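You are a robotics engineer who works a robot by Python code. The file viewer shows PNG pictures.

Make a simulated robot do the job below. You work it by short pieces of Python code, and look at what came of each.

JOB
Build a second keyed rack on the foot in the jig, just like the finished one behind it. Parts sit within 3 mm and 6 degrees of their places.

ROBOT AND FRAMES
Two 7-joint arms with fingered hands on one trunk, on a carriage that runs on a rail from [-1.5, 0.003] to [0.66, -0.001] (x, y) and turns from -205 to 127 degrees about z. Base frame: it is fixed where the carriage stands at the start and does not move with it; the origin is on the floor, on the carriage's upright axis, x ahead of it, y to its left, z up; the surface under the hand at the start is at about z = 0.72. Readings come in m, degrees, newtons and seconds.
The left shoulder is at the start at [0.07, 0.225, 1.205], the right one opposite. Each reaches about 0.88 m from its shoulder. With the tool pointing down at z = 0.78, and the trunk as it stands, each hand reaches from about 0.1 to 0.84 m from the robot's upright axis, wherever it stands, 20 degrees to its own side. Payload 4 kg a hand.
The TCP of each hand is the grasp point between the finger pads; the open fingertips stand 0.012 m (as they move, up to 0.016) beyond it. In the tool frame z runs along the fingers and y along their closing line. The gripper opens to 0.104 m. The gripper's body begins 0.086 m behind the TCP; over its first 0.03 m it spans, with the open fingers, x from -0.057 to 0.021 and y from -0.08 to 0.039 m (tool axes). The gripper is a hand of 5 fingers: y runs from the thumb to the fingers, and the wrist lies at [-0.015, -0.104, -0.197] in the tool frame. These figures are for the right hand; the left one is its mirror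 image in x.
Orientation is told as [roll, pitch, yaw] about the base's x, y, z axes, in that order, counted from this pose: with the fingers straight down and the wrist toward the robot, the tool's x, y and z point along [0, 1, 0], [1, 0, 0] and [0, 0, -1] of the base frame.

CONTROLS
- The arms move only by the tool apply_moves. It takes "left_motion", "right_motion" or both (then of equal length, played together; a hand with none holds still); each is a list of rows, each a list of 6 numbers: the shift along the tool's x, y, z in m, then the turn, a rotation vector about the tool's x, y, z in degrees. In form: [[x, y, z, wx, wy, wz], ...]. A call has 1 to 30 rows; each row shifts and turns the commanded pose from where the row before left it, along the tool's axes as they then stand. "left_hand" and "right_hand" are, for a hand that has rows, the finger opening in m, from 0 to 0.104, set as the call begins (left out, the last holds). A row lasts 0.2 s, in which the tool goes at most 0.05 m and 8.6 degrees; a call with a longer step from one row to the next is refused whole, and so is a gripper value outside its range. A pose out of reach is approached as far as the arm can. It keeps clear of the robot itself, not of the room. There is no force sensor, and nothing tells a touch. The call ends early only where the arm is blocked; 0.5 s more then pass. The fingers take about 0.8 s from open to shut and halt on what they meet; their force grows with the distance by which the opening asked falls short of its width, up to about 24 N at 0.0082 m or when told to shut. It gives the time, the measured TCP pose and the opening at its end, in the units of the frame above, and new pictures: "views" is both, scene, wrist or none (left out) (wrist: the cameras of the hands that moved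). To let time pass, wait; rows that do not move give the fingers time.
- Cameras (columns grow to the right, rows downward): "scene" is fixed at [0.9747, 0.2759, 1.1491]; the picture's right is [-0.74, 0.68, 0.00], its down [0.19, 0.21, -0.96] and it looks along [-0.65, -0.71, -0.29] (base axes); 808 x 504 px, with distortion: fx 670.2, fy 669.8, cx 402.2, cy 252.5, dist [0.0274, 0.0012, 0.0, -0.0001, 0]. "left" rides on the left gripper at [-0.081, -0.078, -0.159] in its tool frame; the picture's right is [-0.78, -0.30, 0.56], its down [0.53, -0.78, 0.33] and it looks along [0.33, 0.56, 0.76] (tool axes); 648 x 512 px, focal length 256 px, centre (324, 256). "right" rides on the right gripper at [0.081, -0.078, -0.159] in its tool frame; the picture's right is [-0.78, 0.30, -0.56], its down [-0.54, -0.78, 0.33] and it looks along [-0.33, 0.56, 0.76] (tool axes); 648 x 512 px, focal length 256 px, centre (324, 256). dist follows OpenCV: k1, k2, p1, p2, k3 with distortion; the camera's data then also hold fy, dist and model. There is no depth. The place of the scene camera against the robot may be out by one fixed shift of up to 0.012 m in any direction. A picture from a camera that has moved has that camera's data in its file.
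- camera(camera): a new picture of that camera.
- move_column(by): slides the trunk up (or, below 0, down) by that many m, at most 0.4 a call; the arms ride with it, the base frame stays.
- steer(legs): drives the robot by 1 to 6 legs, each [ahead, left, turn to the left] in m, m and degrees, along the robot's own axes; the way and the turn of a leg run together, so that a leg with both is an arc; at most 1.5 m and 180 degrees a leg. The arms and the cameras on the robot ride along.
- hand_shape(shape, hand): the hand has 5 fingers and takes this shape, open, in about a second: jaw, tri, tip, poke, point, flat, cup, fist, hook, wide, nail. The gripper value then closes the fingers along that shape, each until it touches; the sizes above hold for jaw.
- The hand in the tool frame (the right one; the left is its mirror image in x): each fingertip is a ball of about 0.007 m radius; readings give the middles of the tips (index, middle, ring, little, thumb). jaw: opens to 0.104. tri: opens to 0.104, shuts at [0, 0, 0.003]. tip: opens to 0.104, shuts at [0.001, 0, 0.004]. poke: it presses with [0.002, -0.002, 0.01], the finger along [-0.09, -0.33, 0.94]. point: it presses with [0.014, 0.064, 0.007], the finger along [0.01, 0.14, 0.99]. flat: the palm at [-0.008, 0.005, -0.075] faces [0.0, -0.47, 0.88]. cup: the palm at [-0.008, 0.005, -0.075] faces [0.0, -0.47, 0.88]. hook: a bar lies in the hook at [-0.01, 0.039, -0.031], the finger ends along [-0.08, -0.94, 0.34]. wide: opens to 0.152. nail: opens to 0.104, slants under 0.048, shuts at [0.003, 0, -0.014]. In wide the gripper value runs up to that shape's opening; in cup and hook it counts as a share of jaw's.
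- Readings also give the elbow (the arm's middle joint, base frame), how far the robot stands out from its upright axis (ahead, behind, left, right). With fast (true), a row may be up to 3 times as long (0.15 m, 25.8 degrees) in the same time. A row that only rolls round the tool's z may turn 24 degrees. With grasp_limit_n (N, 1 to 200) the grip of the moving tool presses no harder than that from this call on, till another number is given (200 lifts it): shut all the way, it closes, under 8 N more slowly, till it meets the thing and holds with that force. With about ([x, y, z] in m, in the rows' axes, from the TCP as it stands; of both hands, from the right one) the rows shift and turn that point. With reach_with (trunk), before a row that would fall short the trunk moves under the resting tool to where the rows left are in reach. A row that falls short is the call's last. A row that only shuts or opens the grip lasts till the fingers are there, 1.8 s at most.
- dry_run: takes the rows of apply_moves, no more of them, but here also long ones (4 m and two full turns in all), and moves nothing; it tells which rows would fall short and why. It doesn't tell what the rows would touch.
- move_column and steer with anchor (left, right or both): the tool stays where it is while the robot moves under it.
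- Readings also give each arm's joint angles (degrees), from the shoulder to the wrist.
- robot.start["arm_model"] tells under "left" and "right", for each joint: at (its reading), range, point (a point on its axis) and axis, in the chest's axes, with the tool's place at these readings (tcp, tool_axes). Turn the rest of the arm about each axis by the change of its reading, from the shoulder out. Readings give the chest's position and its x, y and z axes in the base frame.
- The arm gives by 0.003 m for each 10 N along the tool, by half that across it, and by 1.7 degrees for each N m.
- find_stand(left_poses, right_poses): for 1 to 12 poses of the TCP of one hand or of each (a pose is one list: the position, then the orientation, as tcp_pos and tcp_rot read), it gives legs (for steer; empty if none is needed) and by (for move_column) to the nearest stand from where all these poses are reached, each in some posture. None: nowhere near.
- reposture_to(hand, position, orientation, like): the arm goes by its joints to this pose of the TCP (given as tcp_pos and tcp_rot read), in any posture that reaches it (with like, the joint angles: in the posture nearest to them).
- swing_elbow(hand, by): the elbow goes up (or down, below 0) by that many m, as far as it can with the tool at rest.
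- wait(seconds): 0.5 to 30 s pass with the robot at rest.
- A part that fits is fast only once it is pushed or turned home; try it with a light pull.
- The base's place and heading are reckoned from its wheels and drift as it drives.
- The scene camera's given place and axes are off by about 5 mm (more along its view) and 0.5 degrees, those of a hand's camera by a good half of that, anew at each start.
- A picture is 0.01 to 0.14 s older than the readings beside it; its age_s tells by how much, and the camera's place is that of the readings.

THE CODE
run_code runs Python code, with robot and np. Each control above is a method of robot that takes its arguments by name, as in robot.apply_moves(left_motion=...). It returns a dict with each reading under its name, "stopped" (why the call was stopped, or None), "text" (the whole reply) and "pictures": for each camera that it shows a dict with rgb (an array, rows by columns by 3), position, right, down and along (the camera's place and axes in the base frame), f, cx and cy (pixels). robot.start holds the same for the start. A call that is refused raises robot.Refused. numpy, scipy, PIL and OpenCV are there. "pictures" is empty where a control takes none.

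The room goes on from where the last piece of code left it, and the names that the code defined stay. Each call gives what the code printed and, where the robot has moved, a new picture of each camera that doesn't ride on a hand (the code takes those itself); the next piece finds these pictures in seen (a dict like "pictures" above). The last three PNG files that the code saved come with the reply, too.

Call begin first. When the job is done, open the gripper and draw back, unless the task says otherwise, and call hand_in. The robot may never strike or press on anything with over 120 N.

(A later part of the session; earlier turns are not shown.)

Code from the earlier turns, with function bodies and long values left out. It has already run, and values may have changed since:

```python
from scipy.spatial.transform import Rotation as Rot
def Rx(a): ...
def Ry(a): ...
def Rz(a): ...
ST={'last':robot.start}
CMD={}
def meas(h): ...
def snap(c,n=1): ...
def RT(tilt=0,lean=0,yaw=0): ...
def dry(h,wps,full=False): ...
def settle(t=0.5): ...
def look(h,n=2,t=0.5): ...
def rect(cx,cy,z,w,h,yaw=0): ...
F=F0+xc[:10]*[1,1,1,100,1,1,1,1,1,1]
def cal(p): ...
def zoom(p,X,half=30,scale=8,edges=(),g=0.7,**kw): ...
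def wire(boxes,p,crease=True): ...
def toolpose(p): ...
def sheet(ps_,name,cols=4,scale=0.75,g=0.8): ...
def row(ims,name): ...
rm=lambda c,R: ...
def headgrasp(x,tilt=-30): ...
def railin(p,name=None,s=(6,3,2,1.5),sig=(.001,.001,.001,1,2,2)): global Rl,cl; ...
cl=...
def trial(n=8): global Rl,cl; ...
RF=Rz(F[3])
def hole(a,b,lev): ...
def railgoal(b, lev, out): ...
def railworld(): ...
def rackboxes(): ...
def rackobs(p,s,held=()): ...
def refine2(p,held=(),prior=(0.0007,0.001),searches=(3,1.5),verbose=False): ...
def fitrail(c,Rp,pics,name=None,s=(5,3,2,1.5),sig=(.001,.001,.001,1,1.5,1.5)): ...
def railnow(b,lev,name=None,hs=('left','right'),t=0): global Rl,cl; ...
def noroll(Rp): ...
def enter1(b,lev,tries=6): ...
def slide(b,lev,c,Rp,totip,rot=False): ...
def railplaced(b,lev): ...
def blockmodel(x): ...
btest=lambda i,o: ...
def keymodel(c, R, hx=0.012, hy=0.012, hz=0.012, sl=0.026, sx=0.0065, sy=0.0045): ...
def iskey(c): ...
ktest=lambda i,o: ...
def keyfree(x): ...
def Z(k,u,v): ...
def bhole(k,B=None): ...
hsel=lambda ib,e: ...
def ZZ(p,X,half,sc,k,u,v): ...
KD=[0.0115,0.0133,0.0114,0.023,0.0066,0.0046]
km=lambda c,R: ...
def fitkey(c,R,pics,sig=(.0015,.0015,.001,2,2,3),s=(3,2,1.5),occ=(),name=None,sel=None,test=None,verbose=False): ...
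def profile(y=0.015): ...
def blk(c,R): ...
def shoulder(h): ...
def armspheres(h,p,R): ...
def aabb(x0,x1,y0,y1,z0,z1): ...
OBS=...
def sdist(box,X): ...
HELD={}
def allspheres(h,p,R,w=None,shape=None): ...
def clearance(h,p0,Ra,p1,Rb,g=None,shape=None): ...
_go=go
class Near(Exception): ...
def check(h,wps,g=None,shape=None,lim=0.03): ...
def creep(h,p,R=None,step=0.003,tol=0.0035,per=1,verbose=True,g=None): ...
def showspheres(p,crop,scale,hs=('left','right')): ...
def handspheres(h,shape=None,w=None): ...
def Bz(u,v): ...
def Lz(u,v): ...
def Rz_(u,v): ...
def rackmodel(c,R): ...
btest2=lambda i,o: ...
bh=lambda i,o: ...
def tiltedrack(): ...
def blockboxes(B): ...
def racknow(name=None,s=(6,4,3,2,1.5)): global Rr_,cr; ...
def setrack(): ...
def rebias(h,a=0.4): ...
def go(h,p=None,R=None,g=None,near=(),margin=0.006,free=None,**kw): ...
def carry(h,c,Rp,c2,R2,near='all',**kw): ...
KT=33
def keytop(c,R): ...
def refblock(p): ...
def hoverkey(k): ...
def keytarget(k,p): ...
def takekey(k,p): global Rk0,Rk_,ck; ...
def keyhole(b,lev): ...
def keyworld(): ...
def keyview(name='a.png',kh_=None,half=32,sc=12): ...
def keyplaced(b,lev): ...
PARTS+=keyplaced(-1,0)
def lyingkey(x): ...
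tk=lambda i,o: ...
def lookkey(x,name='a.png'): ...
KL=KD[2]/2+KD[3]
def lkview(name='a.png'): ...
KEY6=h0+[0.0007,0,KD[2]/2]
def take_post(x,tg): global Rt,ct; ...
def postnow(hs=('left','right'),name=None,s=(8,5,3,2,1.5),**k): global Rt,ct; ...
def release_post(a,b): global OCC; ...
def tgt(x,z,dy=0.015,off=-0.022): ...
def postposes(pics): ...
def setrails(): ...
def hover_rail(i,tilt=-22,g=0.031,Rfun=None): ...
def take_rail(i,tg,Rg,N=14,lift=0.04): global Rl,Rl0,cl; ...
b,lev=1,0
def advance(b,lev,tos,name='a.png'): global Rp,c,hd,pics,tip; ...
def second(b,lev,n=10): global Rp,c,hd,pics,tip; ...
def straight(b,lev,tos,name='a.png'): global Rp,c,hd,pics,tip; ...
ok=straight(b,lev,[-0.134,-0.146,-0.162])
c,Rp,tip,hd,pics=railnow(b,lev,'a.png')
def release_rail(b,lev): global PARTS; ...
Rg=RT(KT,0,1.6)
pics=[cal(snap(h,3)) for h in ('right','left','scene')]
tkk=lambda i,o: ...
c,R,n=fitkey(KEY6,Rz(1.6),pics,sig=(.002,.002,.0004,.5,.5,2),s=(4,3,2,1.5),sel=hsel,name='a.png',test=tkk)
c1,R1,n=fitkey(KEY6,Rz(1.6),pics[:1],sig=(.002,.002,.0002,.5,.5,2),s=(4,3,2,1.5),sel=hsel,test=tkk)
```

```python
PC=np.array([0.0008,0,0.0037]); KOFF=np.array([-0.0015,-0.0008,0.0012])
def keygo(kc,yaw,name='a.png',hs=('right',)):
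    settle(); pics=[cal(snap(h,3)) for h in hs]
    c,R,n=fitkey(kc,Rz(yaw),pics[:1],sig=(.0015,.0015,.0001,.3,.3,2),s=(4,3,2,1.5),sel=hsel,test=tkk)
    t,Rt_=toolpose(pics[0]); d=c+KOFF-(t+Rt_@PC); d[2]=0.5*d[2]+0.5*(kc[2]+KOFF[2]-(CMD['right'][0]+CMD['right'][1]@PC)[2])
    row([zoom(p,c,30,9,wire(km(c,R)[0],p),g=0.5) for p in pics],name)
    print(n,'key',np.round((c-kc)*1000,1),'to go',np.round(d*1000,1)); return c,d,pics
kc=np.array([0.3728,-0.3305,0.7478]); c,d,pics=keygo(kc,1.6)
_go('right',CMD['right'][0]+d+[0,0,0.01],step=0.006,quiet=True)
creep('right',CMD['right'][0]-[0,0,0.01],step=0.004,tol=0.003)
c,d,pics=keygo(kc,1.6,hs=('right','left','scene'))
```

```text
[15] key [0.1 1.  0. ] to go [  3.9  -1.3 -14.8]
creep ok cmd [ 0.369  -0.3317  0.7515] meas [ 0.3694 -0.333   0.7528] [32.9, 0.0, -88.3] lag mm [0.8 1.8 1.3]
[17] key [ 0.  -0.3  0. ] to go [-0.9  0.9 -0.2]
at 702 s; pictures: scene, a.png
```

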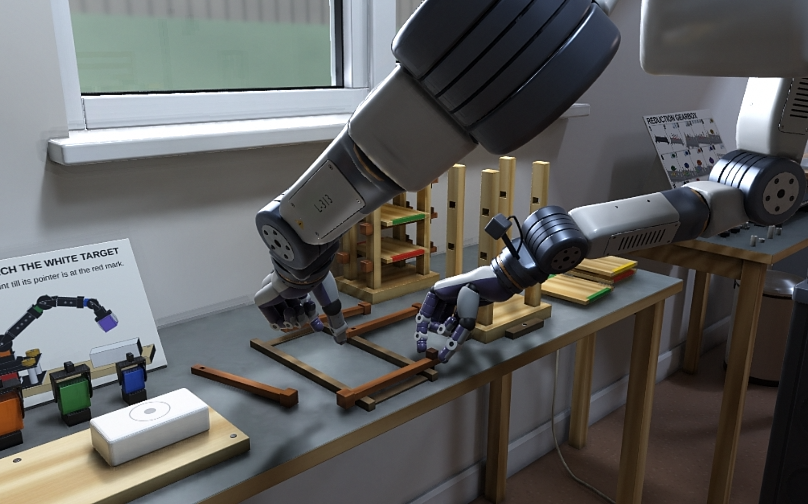

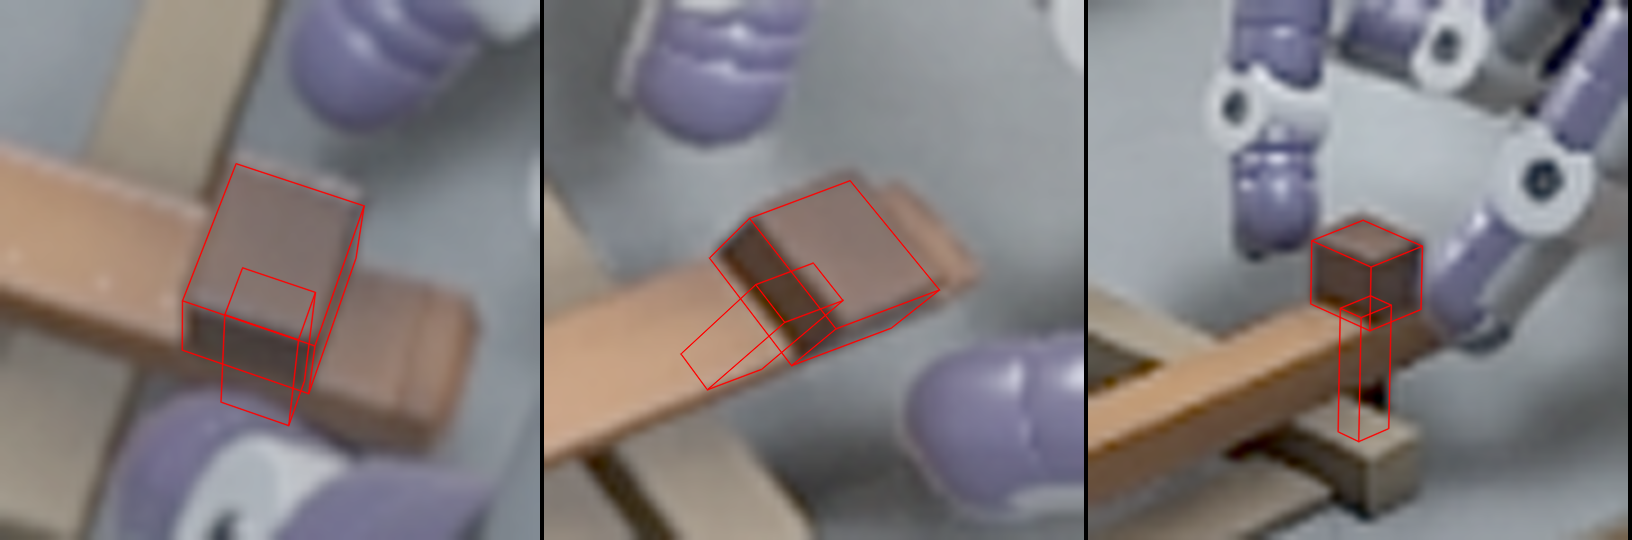

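```python
_go('right',CMD['right'][0]+[-0.0004,0.0004,0],quiet=True)
r=_go('right',g=0.0,hold=6,grasp_limit_n=4); print(r['right_fingertips'])
pr=cal(snap('right',3)); t,R=toolpose(pr); ft=np.array(r['right_fingertips'])
ck=R.T@(kc-t); Rk_=R.T@Rz(1.6); Rk0=Rk_.copy(); print(ck*1000)
_go('right',CMD['right'][0]+[0,0,0.012],step=0.004,quiet=True); _go('right',CMD['right'][0]+[0,0,0.028],step=0.007)
settle(); pics=[cal(snap(h,3)) for h in ('right','left','scene')]; t,R=toolpose(pics[0])
row([zoom(p,t+R@ck-[0,0,0.01],36,8,wire(km(t+R@ck,R@Rk_)[0],p),g=0.5) for p in pics],'a.png'); print(ST['last']['right_fingertips'])
```

```text
right at [ 0.3692 -0.3323  0.7538] [32.9, 0.0, -88.3] err mm [ 0.6 -1.   2.3] deg [-0.   0.1  0. ] w 0.012
[[0.0004, 0.0144, 0.0044], [-0.0085, -0.0031, -0.0546], [-0.0249, -0.0065, -0.0619], [-0.0358, -0.007, -0.0679], [0.0006, -0.0127, 0.0034]]
[ 0.0098 -1.0747  7.2035]
right at [ 0.3676 -0.3309  0.7936] [32.9, -0.1, -88.2] err mm [-1.   0.4  2.1] deg [-0.1  0.1  0.1] w 0.012
[[0.0004, 0.0144, 0.0044], [-0.0085, -0.0031, -0.0546], [-0.0249, -0.0065, -0.0619], [-0.0358, -0.007, -0.0679], [0.0006, -0.0127, 0.0034]]
at 708 s; pictures: scene, a.png
```

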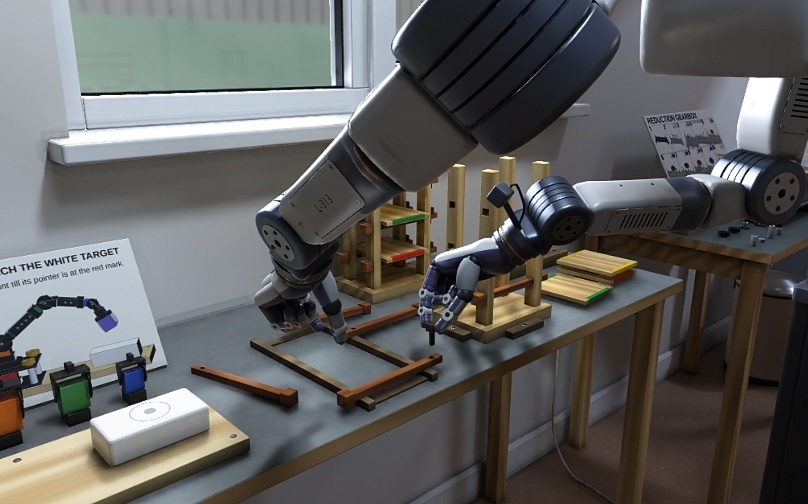

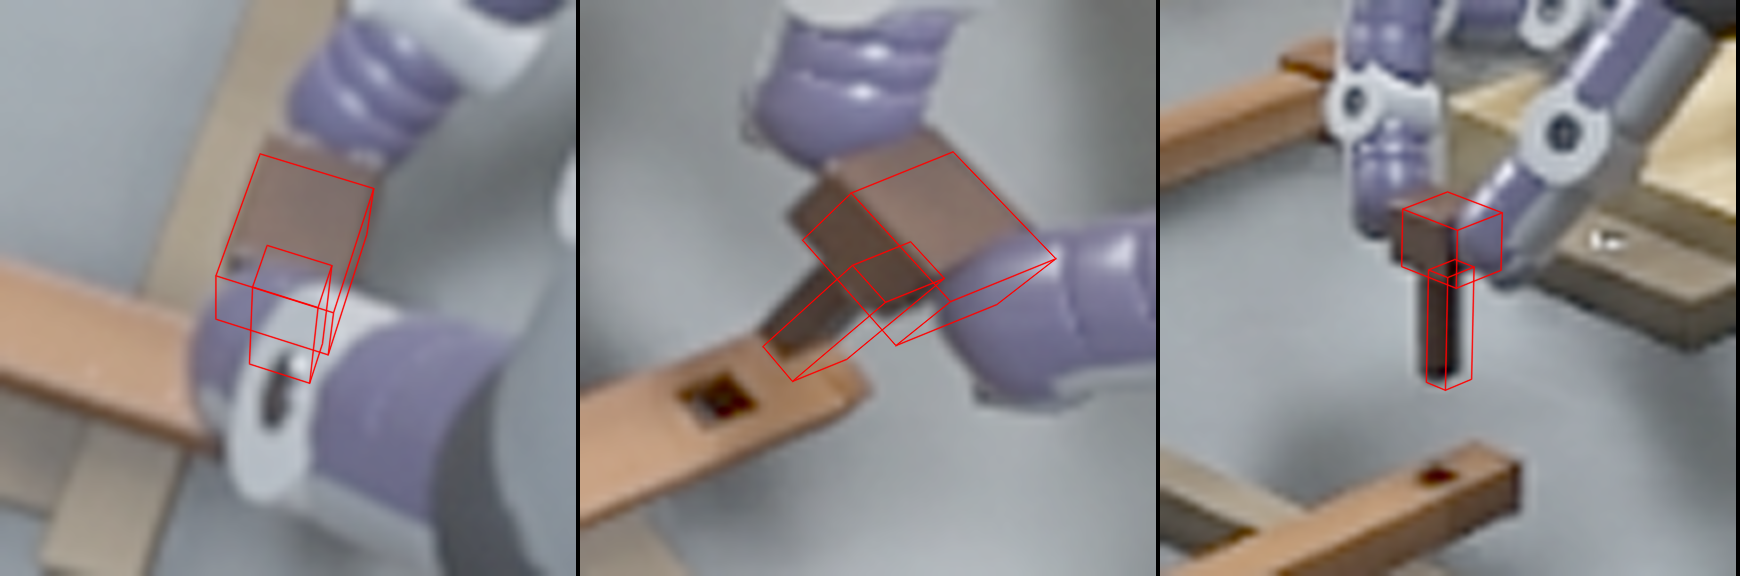

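```python
purple=lambda o: o[2]>o[1]+10 and o[2]>o[0]+4
tk3=lambda i,o: i.sum()<o.sum()-25 and i[0]>i[2]-4 and not purple(o) and not purple(i)
def keyin(pics,ir,name=None,occ=(),sig=(.001,.001,.001,1.5,2,2),s=(4,3,2,1.5)):
    global ck,Rk_
    t,R=toolpose(pics[ir]); c,Rk,n=fitkey(t+R@ck,R@Rk_,pics,sig=sig,s=s,test=tk3,name=name,occ=occ)
    ck,Rk_=R.T@(c-t),R.T@Rk; print(n,'in hand',np.round(ck*1000,1),'rot',np.round(Rot.from_matrix(Rk@RF.T).as_rotvec(degrees=True),1)); return c,Rk
ck=ck+[0,0.0015,-0.001]
c,Rk=keyin(pics,0,'b.png',sig=(.0015,.0015,.0015,2,2,2)); OBS.pop('key6')
HELD['right']=np.array([list(ck-Rk_[:,2]*s)+[0.0045] for s in (0.008,0.015,0.022)])
b,lev=1,0; kh=keyhole(b,lev)
go('right',(0.34,-0.27,0.83),RT(33),quiet=True); go('right',(0.02,-0.27,0.85),quiet=True)
c,Rk=keyworld(); carry('right',c,Rk,kh+[-0.045,0,KL+0.02],RF,near=(),quiet=True)
c,Rk=keyworld(); carry('right',c,Rk,kh+[-0.012,0,KL+0.008],RF,near=(),quiet=True,step=0.015)
Robs=Rx(-15)@RT(-10)
wl=[((0.40,-0.28,0.83),RT(-20)),((0.19,-0.275,0.80),Robs)]; check('left',wl,g=0.012); dry('left',wl)
```

```text
[7, 22, 13] in hand [0.5 1.4 6.6] rot [0.9 0.2 1.8]
[ 0.4  -0.28  0.83] {}
[ 0.19  -0.275  0.8  ] {}
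every row is in reach
at 714 s; pictures: scene, b.png
```

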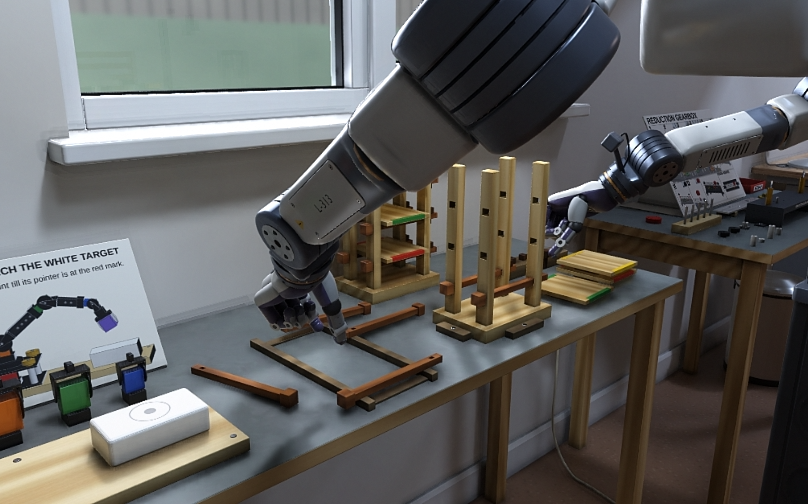

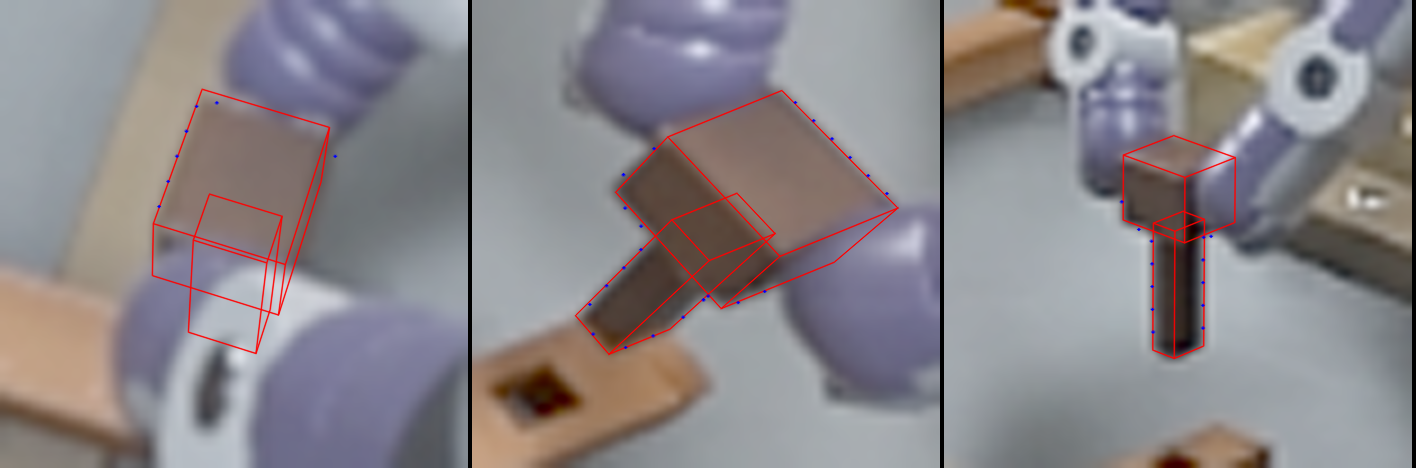

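```python
settle(); ps=refine2(snap('scene',4))
for p_,R_ in wl: go('left',p_,R_,g=0.012,quiet=True)
settle(); pl=refine2(snap('left',4),verbose=True); pr=refine2(snap('right',3),verbose=True)
occ=[(q[0],q[1],q[2]+0.001) for q in rackboxes()]
c,Rk=keyin([pr,pl,ps],0,'b.png',occ=occ)
print('tip-hole',np.round((c-KL*Rk[:,2]-kh)*1000,1), 'cam-cmd',np.round((toolpose(pr)[0]-CMD['right'][0])*1000,1))
hr=rect(kh[0],kh[1],kh[2],0.0075,0.0055,F[3])
row([zoom(q,kh+[0,0,0.008],30,10,wire(km(c,Rk)[0],q)+hr,g=0.6) for q in (pr,pl,ps)],'a.png')
```

```text
left [ 0.7 -0.3 -0.4] [-0.01 -0.02  0.03] 470 0.15
right [0.4 0.1 0.1] [ 0.05 -0.01  0.02] 776 0.19
[12, 15, 5] in hand [0.1 0.8 5.9] rot [-0.4  0.9  0.2]
tip-hole [-13.    1.2   8.8] cam-cmd [-0.1  0.4 -0.1]
at 718 s; pictures: scene, b.png, a.png
```

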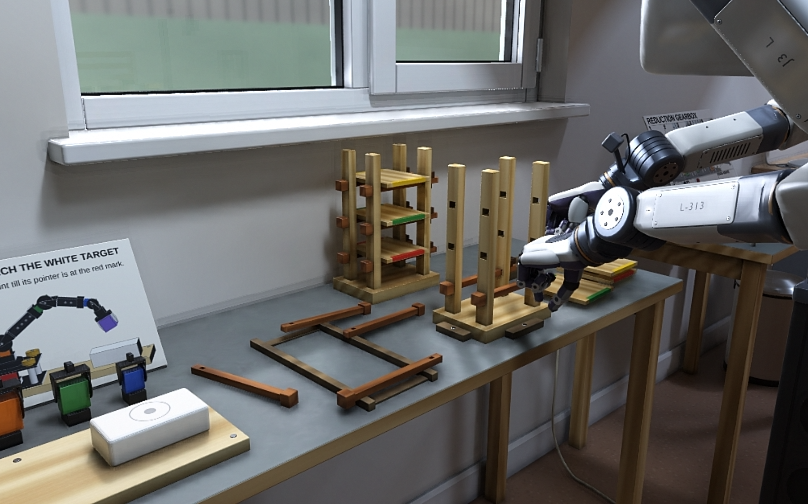

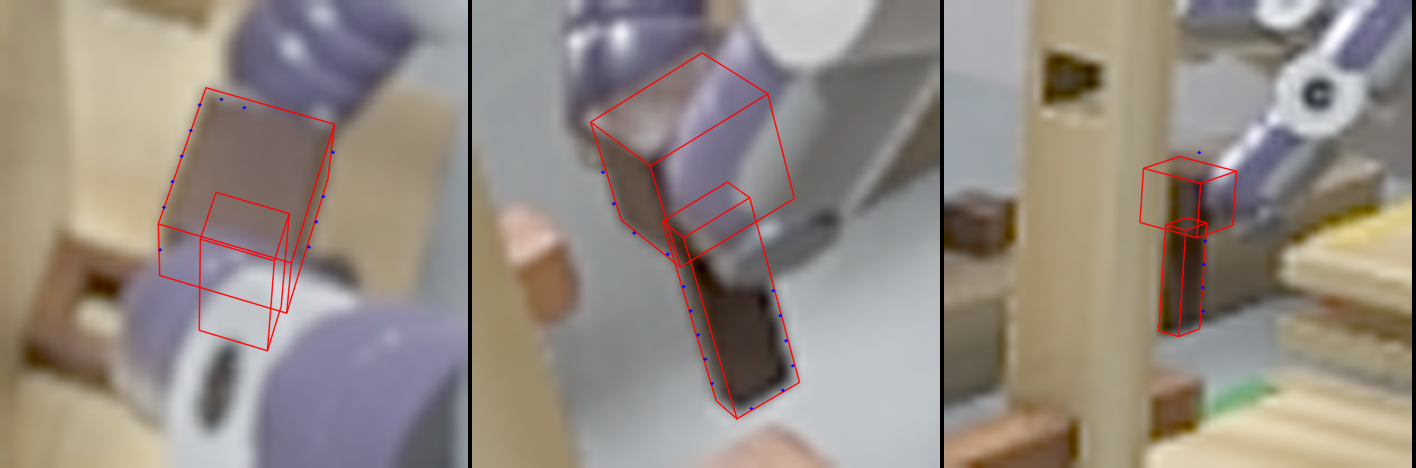

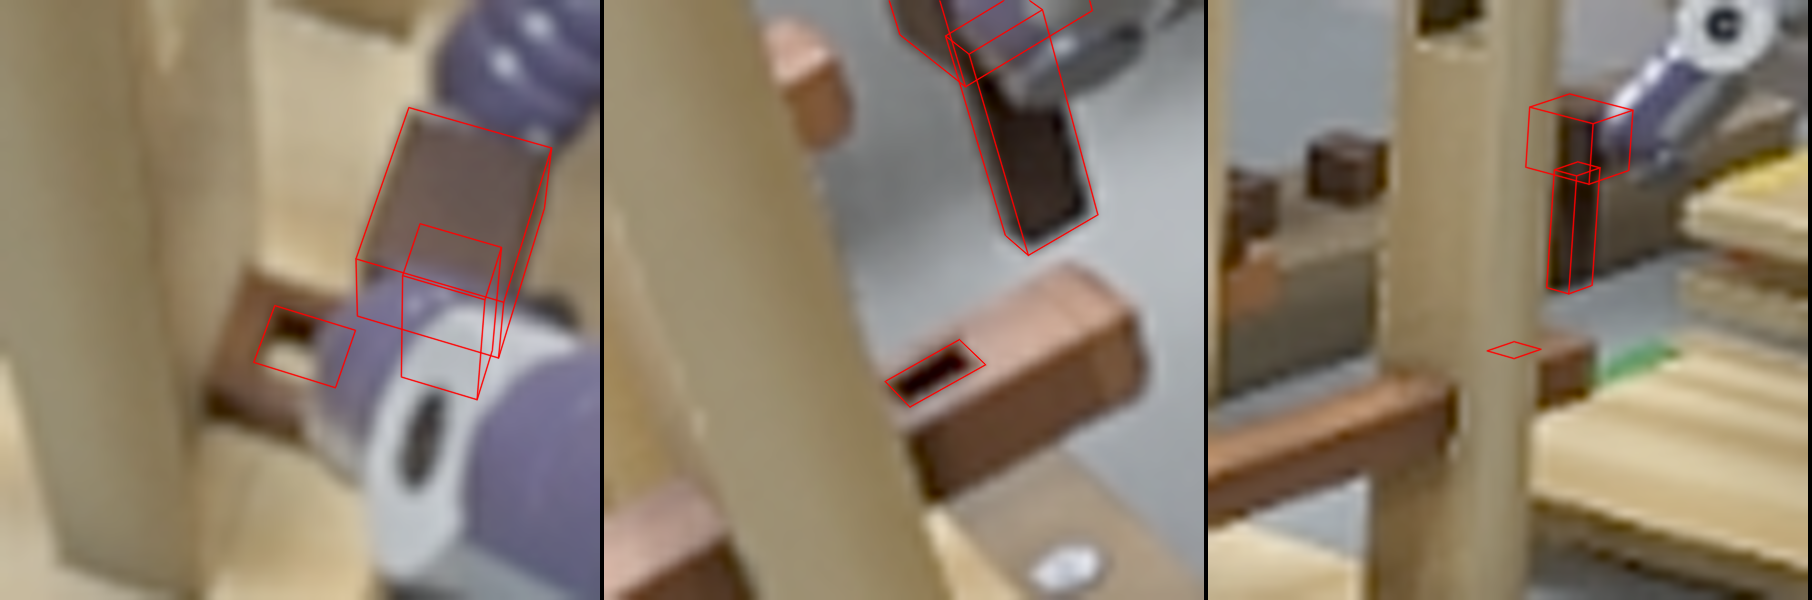

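```python
def keynow(name=None,sig=(.0007,.0005,.0004,0.7,1.5,1)):
    global ck,Rk_
    pl=refine2(snap('left',3)); pr=refine2(snap('right',1)); occ=[(q[0],q[1],q[2]+0.001) for q in rackboxes()]+[(q[0],q[1],q[2]+0.0003) for q in PARTS]
    t,R=toolpose(pr); c,Rk,n=fitkey(t+R@ck,R@Rk_,[pr,pl],sig=sig,s=(3,2,1.5),test=tk3,occ=occ)
    e=c-KL*Rk[:,2]-kh; print(n,'tip-hole',np.round(e*1000,1),'model',np.round((t+R@ck-KL*(R@Rk_)[:,2]-kh)*1000,1),'rot',np.round(Rot.from_matrix(Rk@RF.T).as_rotvec(degrees=True),1),'dc',np.round(pr.get('dcorr',np.zeros(6))[:3]*1000,1))
    if name:
        hr=rect(kh[0],kh[1],kh[2],0.0075,0.0055,F[3])
        row([zoom(pr,kh+[0,0,0.012],28,10,wire(km(c,Rk)[0],pr)+hr,g=0.6),zoom(pl,kh+[0,0,0.012],28,10,wire(km(c,Rk)[0],pl)+hr,g=0.6),zoom(pl,kh+[0,0,0.012],28,10,g=0.6)],name)
    return c,Rk,e
R2=Ry(-2)@RF; HELD['right']=None
carry('right',c,Rk,kh+[-0.002,0,0.004]+KL*R2[:,2],R2,step=0.005,quiet=True)
for i in range(4):
    c,Rk,e=keynow('a.png')
    if np.abs(e[:2]).max()<0.0005 and e[2]<0.003: break
    _go('right',CMD['right'][0]-(e-[0,0,0.002])*0.9,quiet=True)
```

```text
[11, 17] tip-hole [-2.5  0.4  4.2] model [-2.4  0.3  4.3] rot [-0.4 -1.5  0.2] dc [0.3 0.1 0.3]
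[10, 12] tip-hole [0.3 0.6 1.8] model [-0.   0.5  2. ] rot [-0.2 -1.8 -0.1] dc [-1.2  0.2 -0.3]
[11, 4] tip-hole [ 1.  -0.3  2.1] model [-0.1 -0.2  2.1] rot [-0.5 -3.3  0.1] dc [-0.9  0.9 -0.6]
[11, 4] tip-hole [ 0.5 -0.8  1.8] model [-0.1 -0.8  1.8] rot [-0.4 -2.2 -0. ] dc [-1.2  0.2  0.1]
at 721 s; pictures: scene, a.png
```

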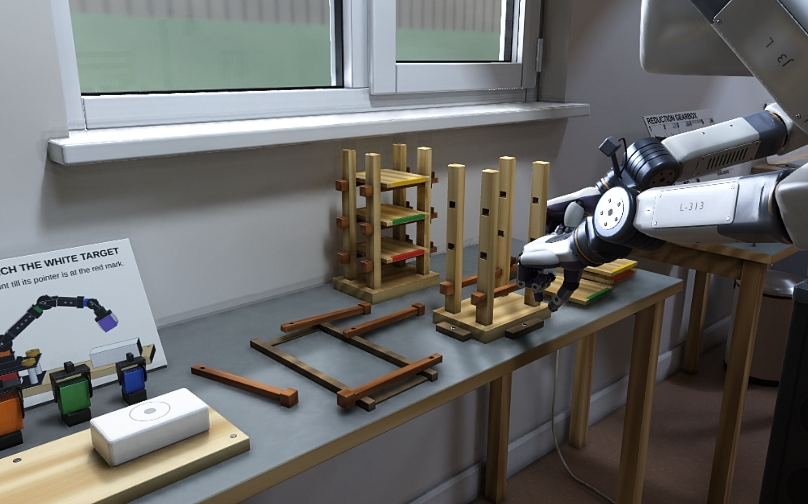

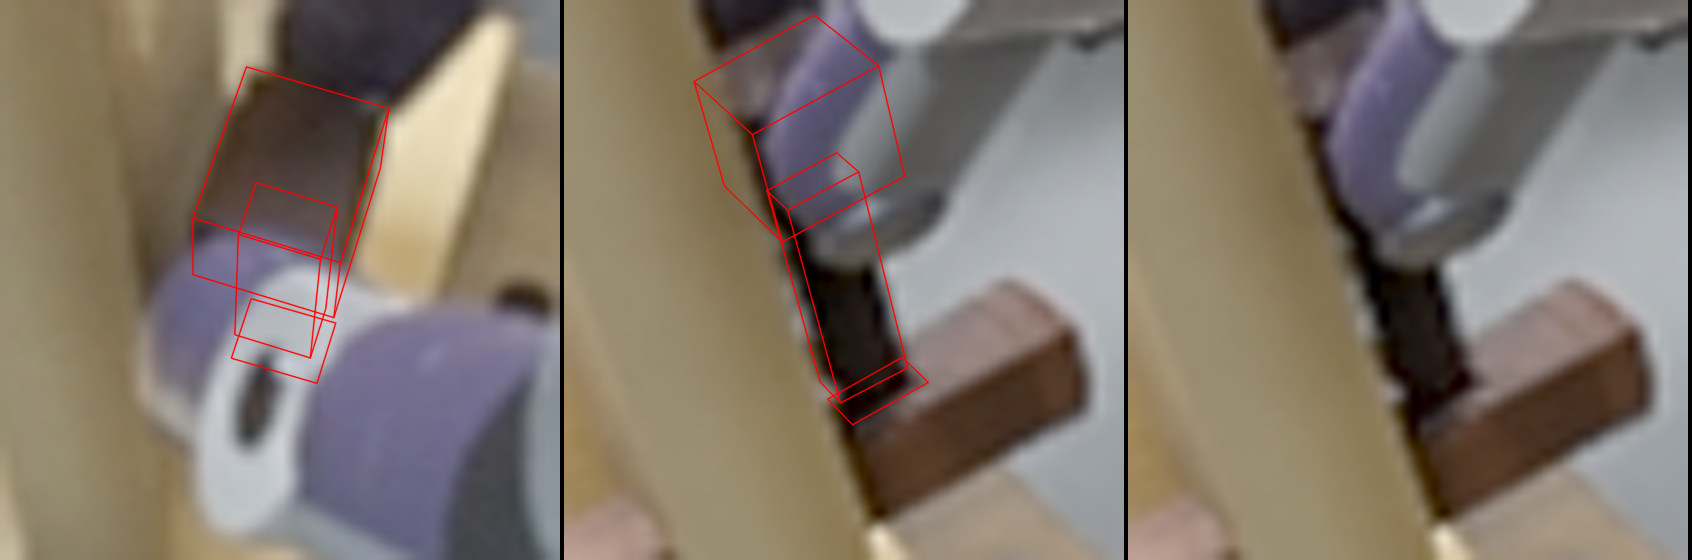

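```python
c,Rk,e=keynow()
creep('right',CMD['right'][0]+[0,-0.5*e[1],-e[2]-0.004],step=0.002)
c,Rk,e=keynow('a.png'); print(ST['last']['right_fingertips'])
```

```text
[10, 11] tip-hole [-0.4 -0.1  2.8] model [-0.5 -0.1  2.8] rot [-0.1 -1.6  0.1] dc [-1.5 -0.1  0.9]
creep ok cmd [ 0.0763 -0.3646  0.8179] meas [ 0.0763 -0.3643  0.8187] [35.9, -0.4, -90.6] lag mm [-0.5  0.1 -0.9  0.8]
[11, 9] tip-hole [-0.2 -0.1 -3.9] model [-0.7 -0.  -4. ] rot [-0.1 -2.5 -0. ] dc [-1.3 -0.2  0.3]
[[0.0013, 0.0134, 0.0043], [-0.0085, -0.0031, -0.0546], [-0.0241, -0.0049, -0.0629], [-0.0358, -0.007, -0.0679], [0.0001, -0.0121, 0.0024]]
at 724 s; pictures: scene, a.png
```

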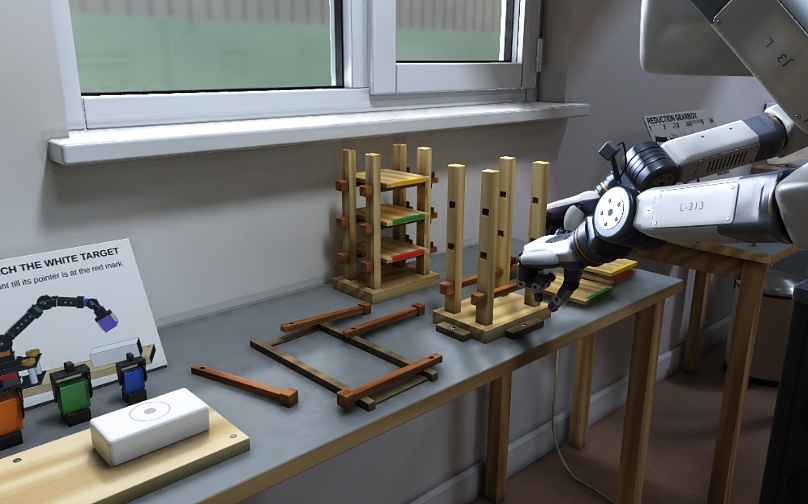

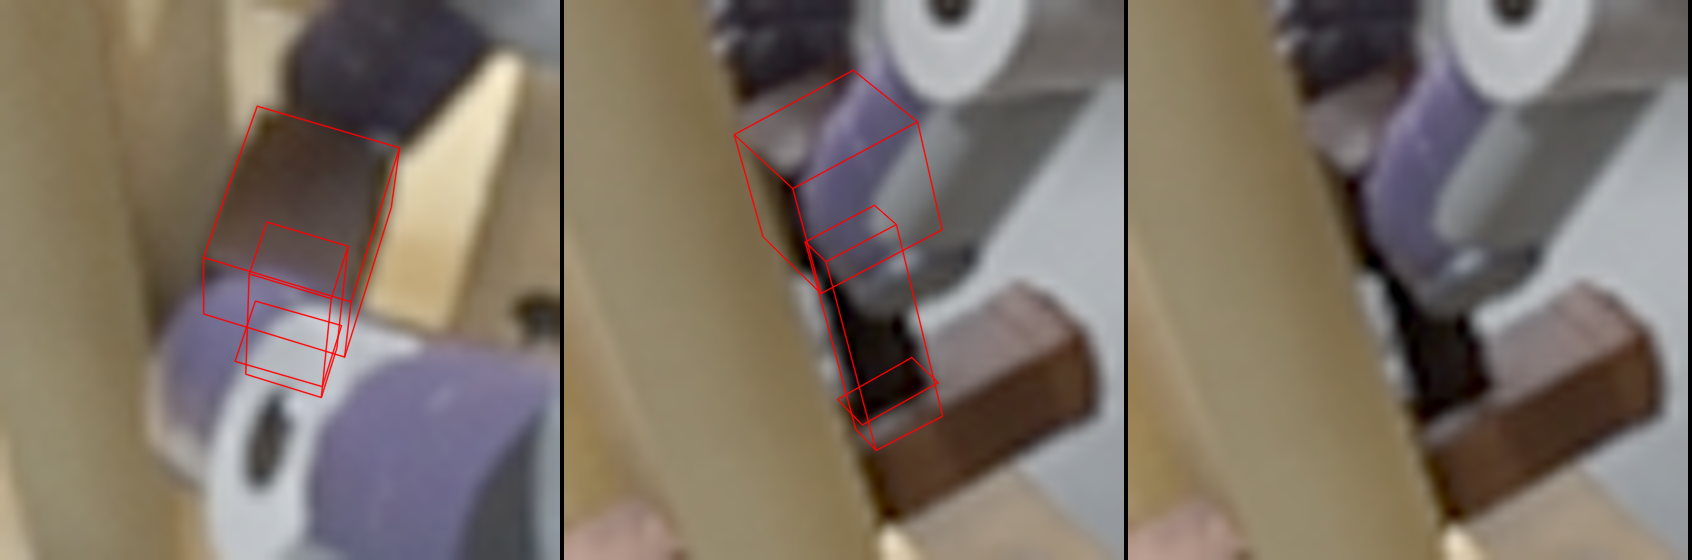

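```python
def key_finish(b,lev,more=0.008):
    global PARTS
    creep('right',CMD['right'][0]+[0.0007,0,-more],step=0.002)
    keynow('b.png')
    _go('right',g=0.022,hold=4,quiet=True)
    _go('right',CMD['right'][0]+[-0.012,0,0.004],step=0.005,quiet=True)
    _go('right',CMD['right'][0]+[-0.014,0,0.008],step=0.01,quiet=True)
    pl=refine2(snap('left',3)); pr=refine2(snap('right',3)); kc=kh+[0,0,KD[2]/2]
    row([zoom(pl,kh,32,9,wire(km(kc,RF)[0],pl),g=0.55),zoom(pl,kh,32,9,g=0.55),zoom(pr,kh,32,9,wire(km(kc,RF)[0],pr),g=0.55)],'a.png')
    PARTS+=keyplaced(b,lev); setrack()
key_finish(1,0)
```

```text
creep ok cmd [ 0.077  -0.3646  0.8099] meas [ 0.0776 -0.3652  0.8103] [35.9, -0.4, -90.6] lag mm [ 1.1 -0.2  1.   1.5  0.3]
[9, 0] tip-hole [  0.5  -0.4 -12.1] model [  0.5  -0.5 -12. ] rot [ 0.1 -1.5 -0. ] dc [-0.9  0.5  0.1]
at 730 s; pictures: scene, b.png, a.png
```

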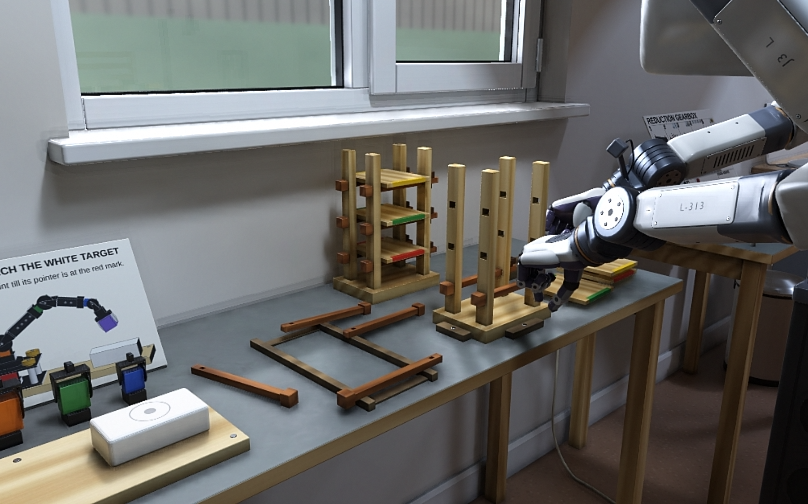

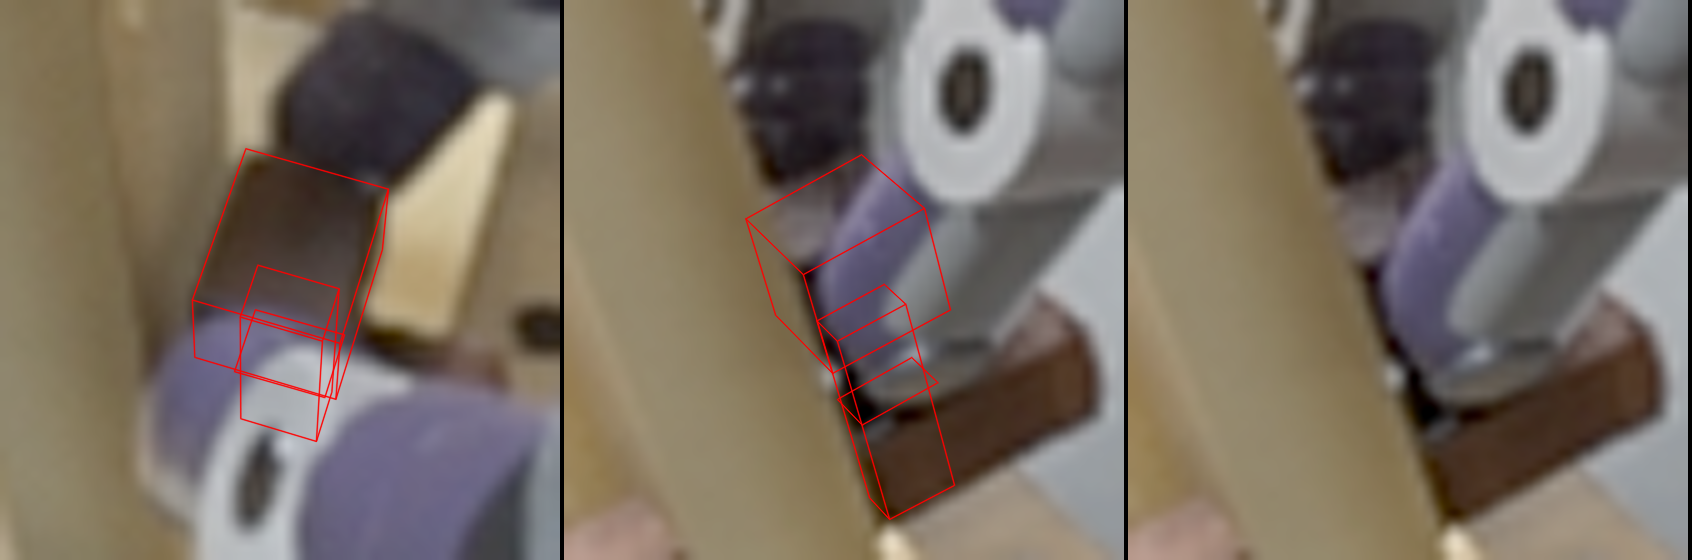

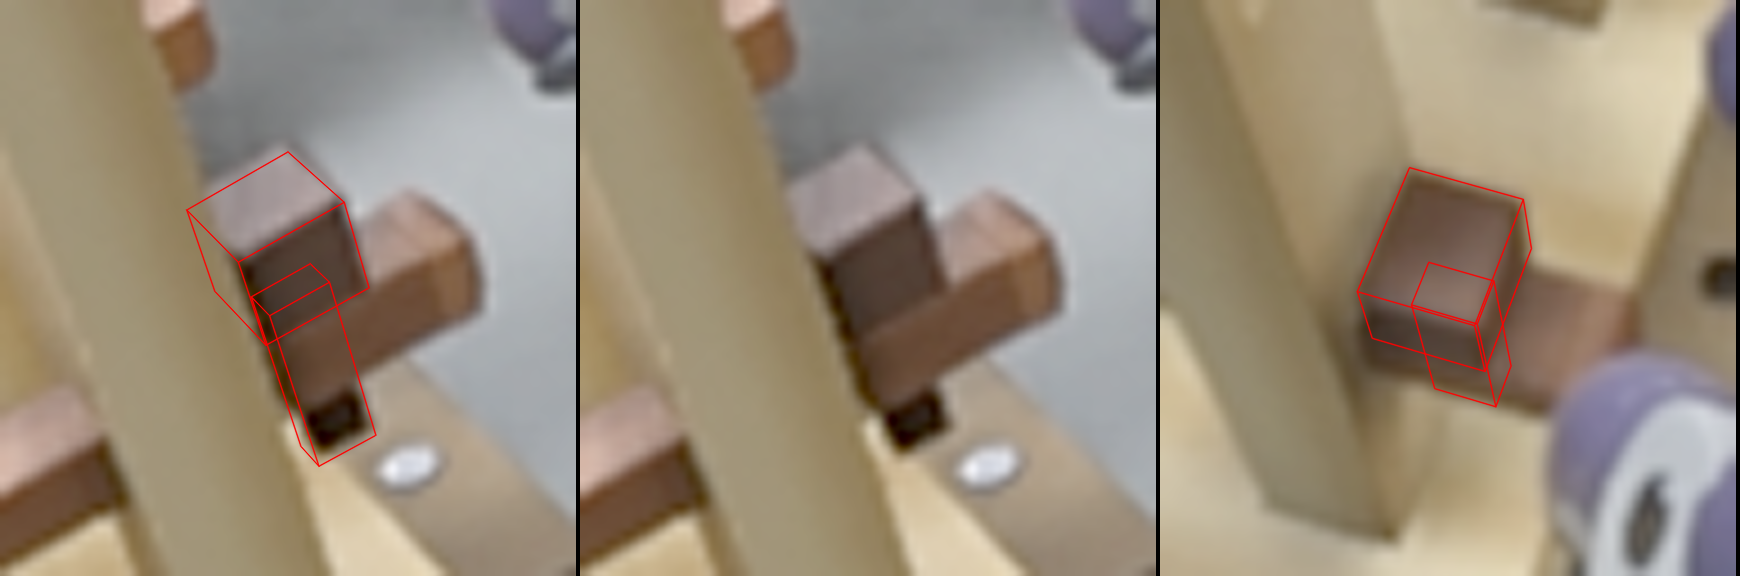

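```python
go('left',(0.36,-0.28,0.83),RT(-20),quiet=True); go('left',(0.45,-0.36,0.85),RT(-30),quiet=True)
go('right',(0.0,-0.37,0.85),RT(20),quiet=True)
SP=[]
for p_,R_ in [((-0.10,-0.43,0.84),RT(0)),((-0.27,-0.43,0.83),RT(10)),((-0.27,-0.36,0.79),Rx(-35)@RT(0)),((-0.14,-0.35,0.80),Rx(-35)@RT(-10))]:
    go('right',p_,R_,quiet=True); SP.append(cal(look('right',3)))
SP.append(cal(snap('scene',3)))
sheet(SP[:4],'a.png',cols=2,scale=1.45)
row([zoom(SP[4],(-0.12,-0.39,0.74),(70,40),12,g=0.7)],'b.png')
```

```text
at 743 s; pictures: scene, a.png, b.png
```

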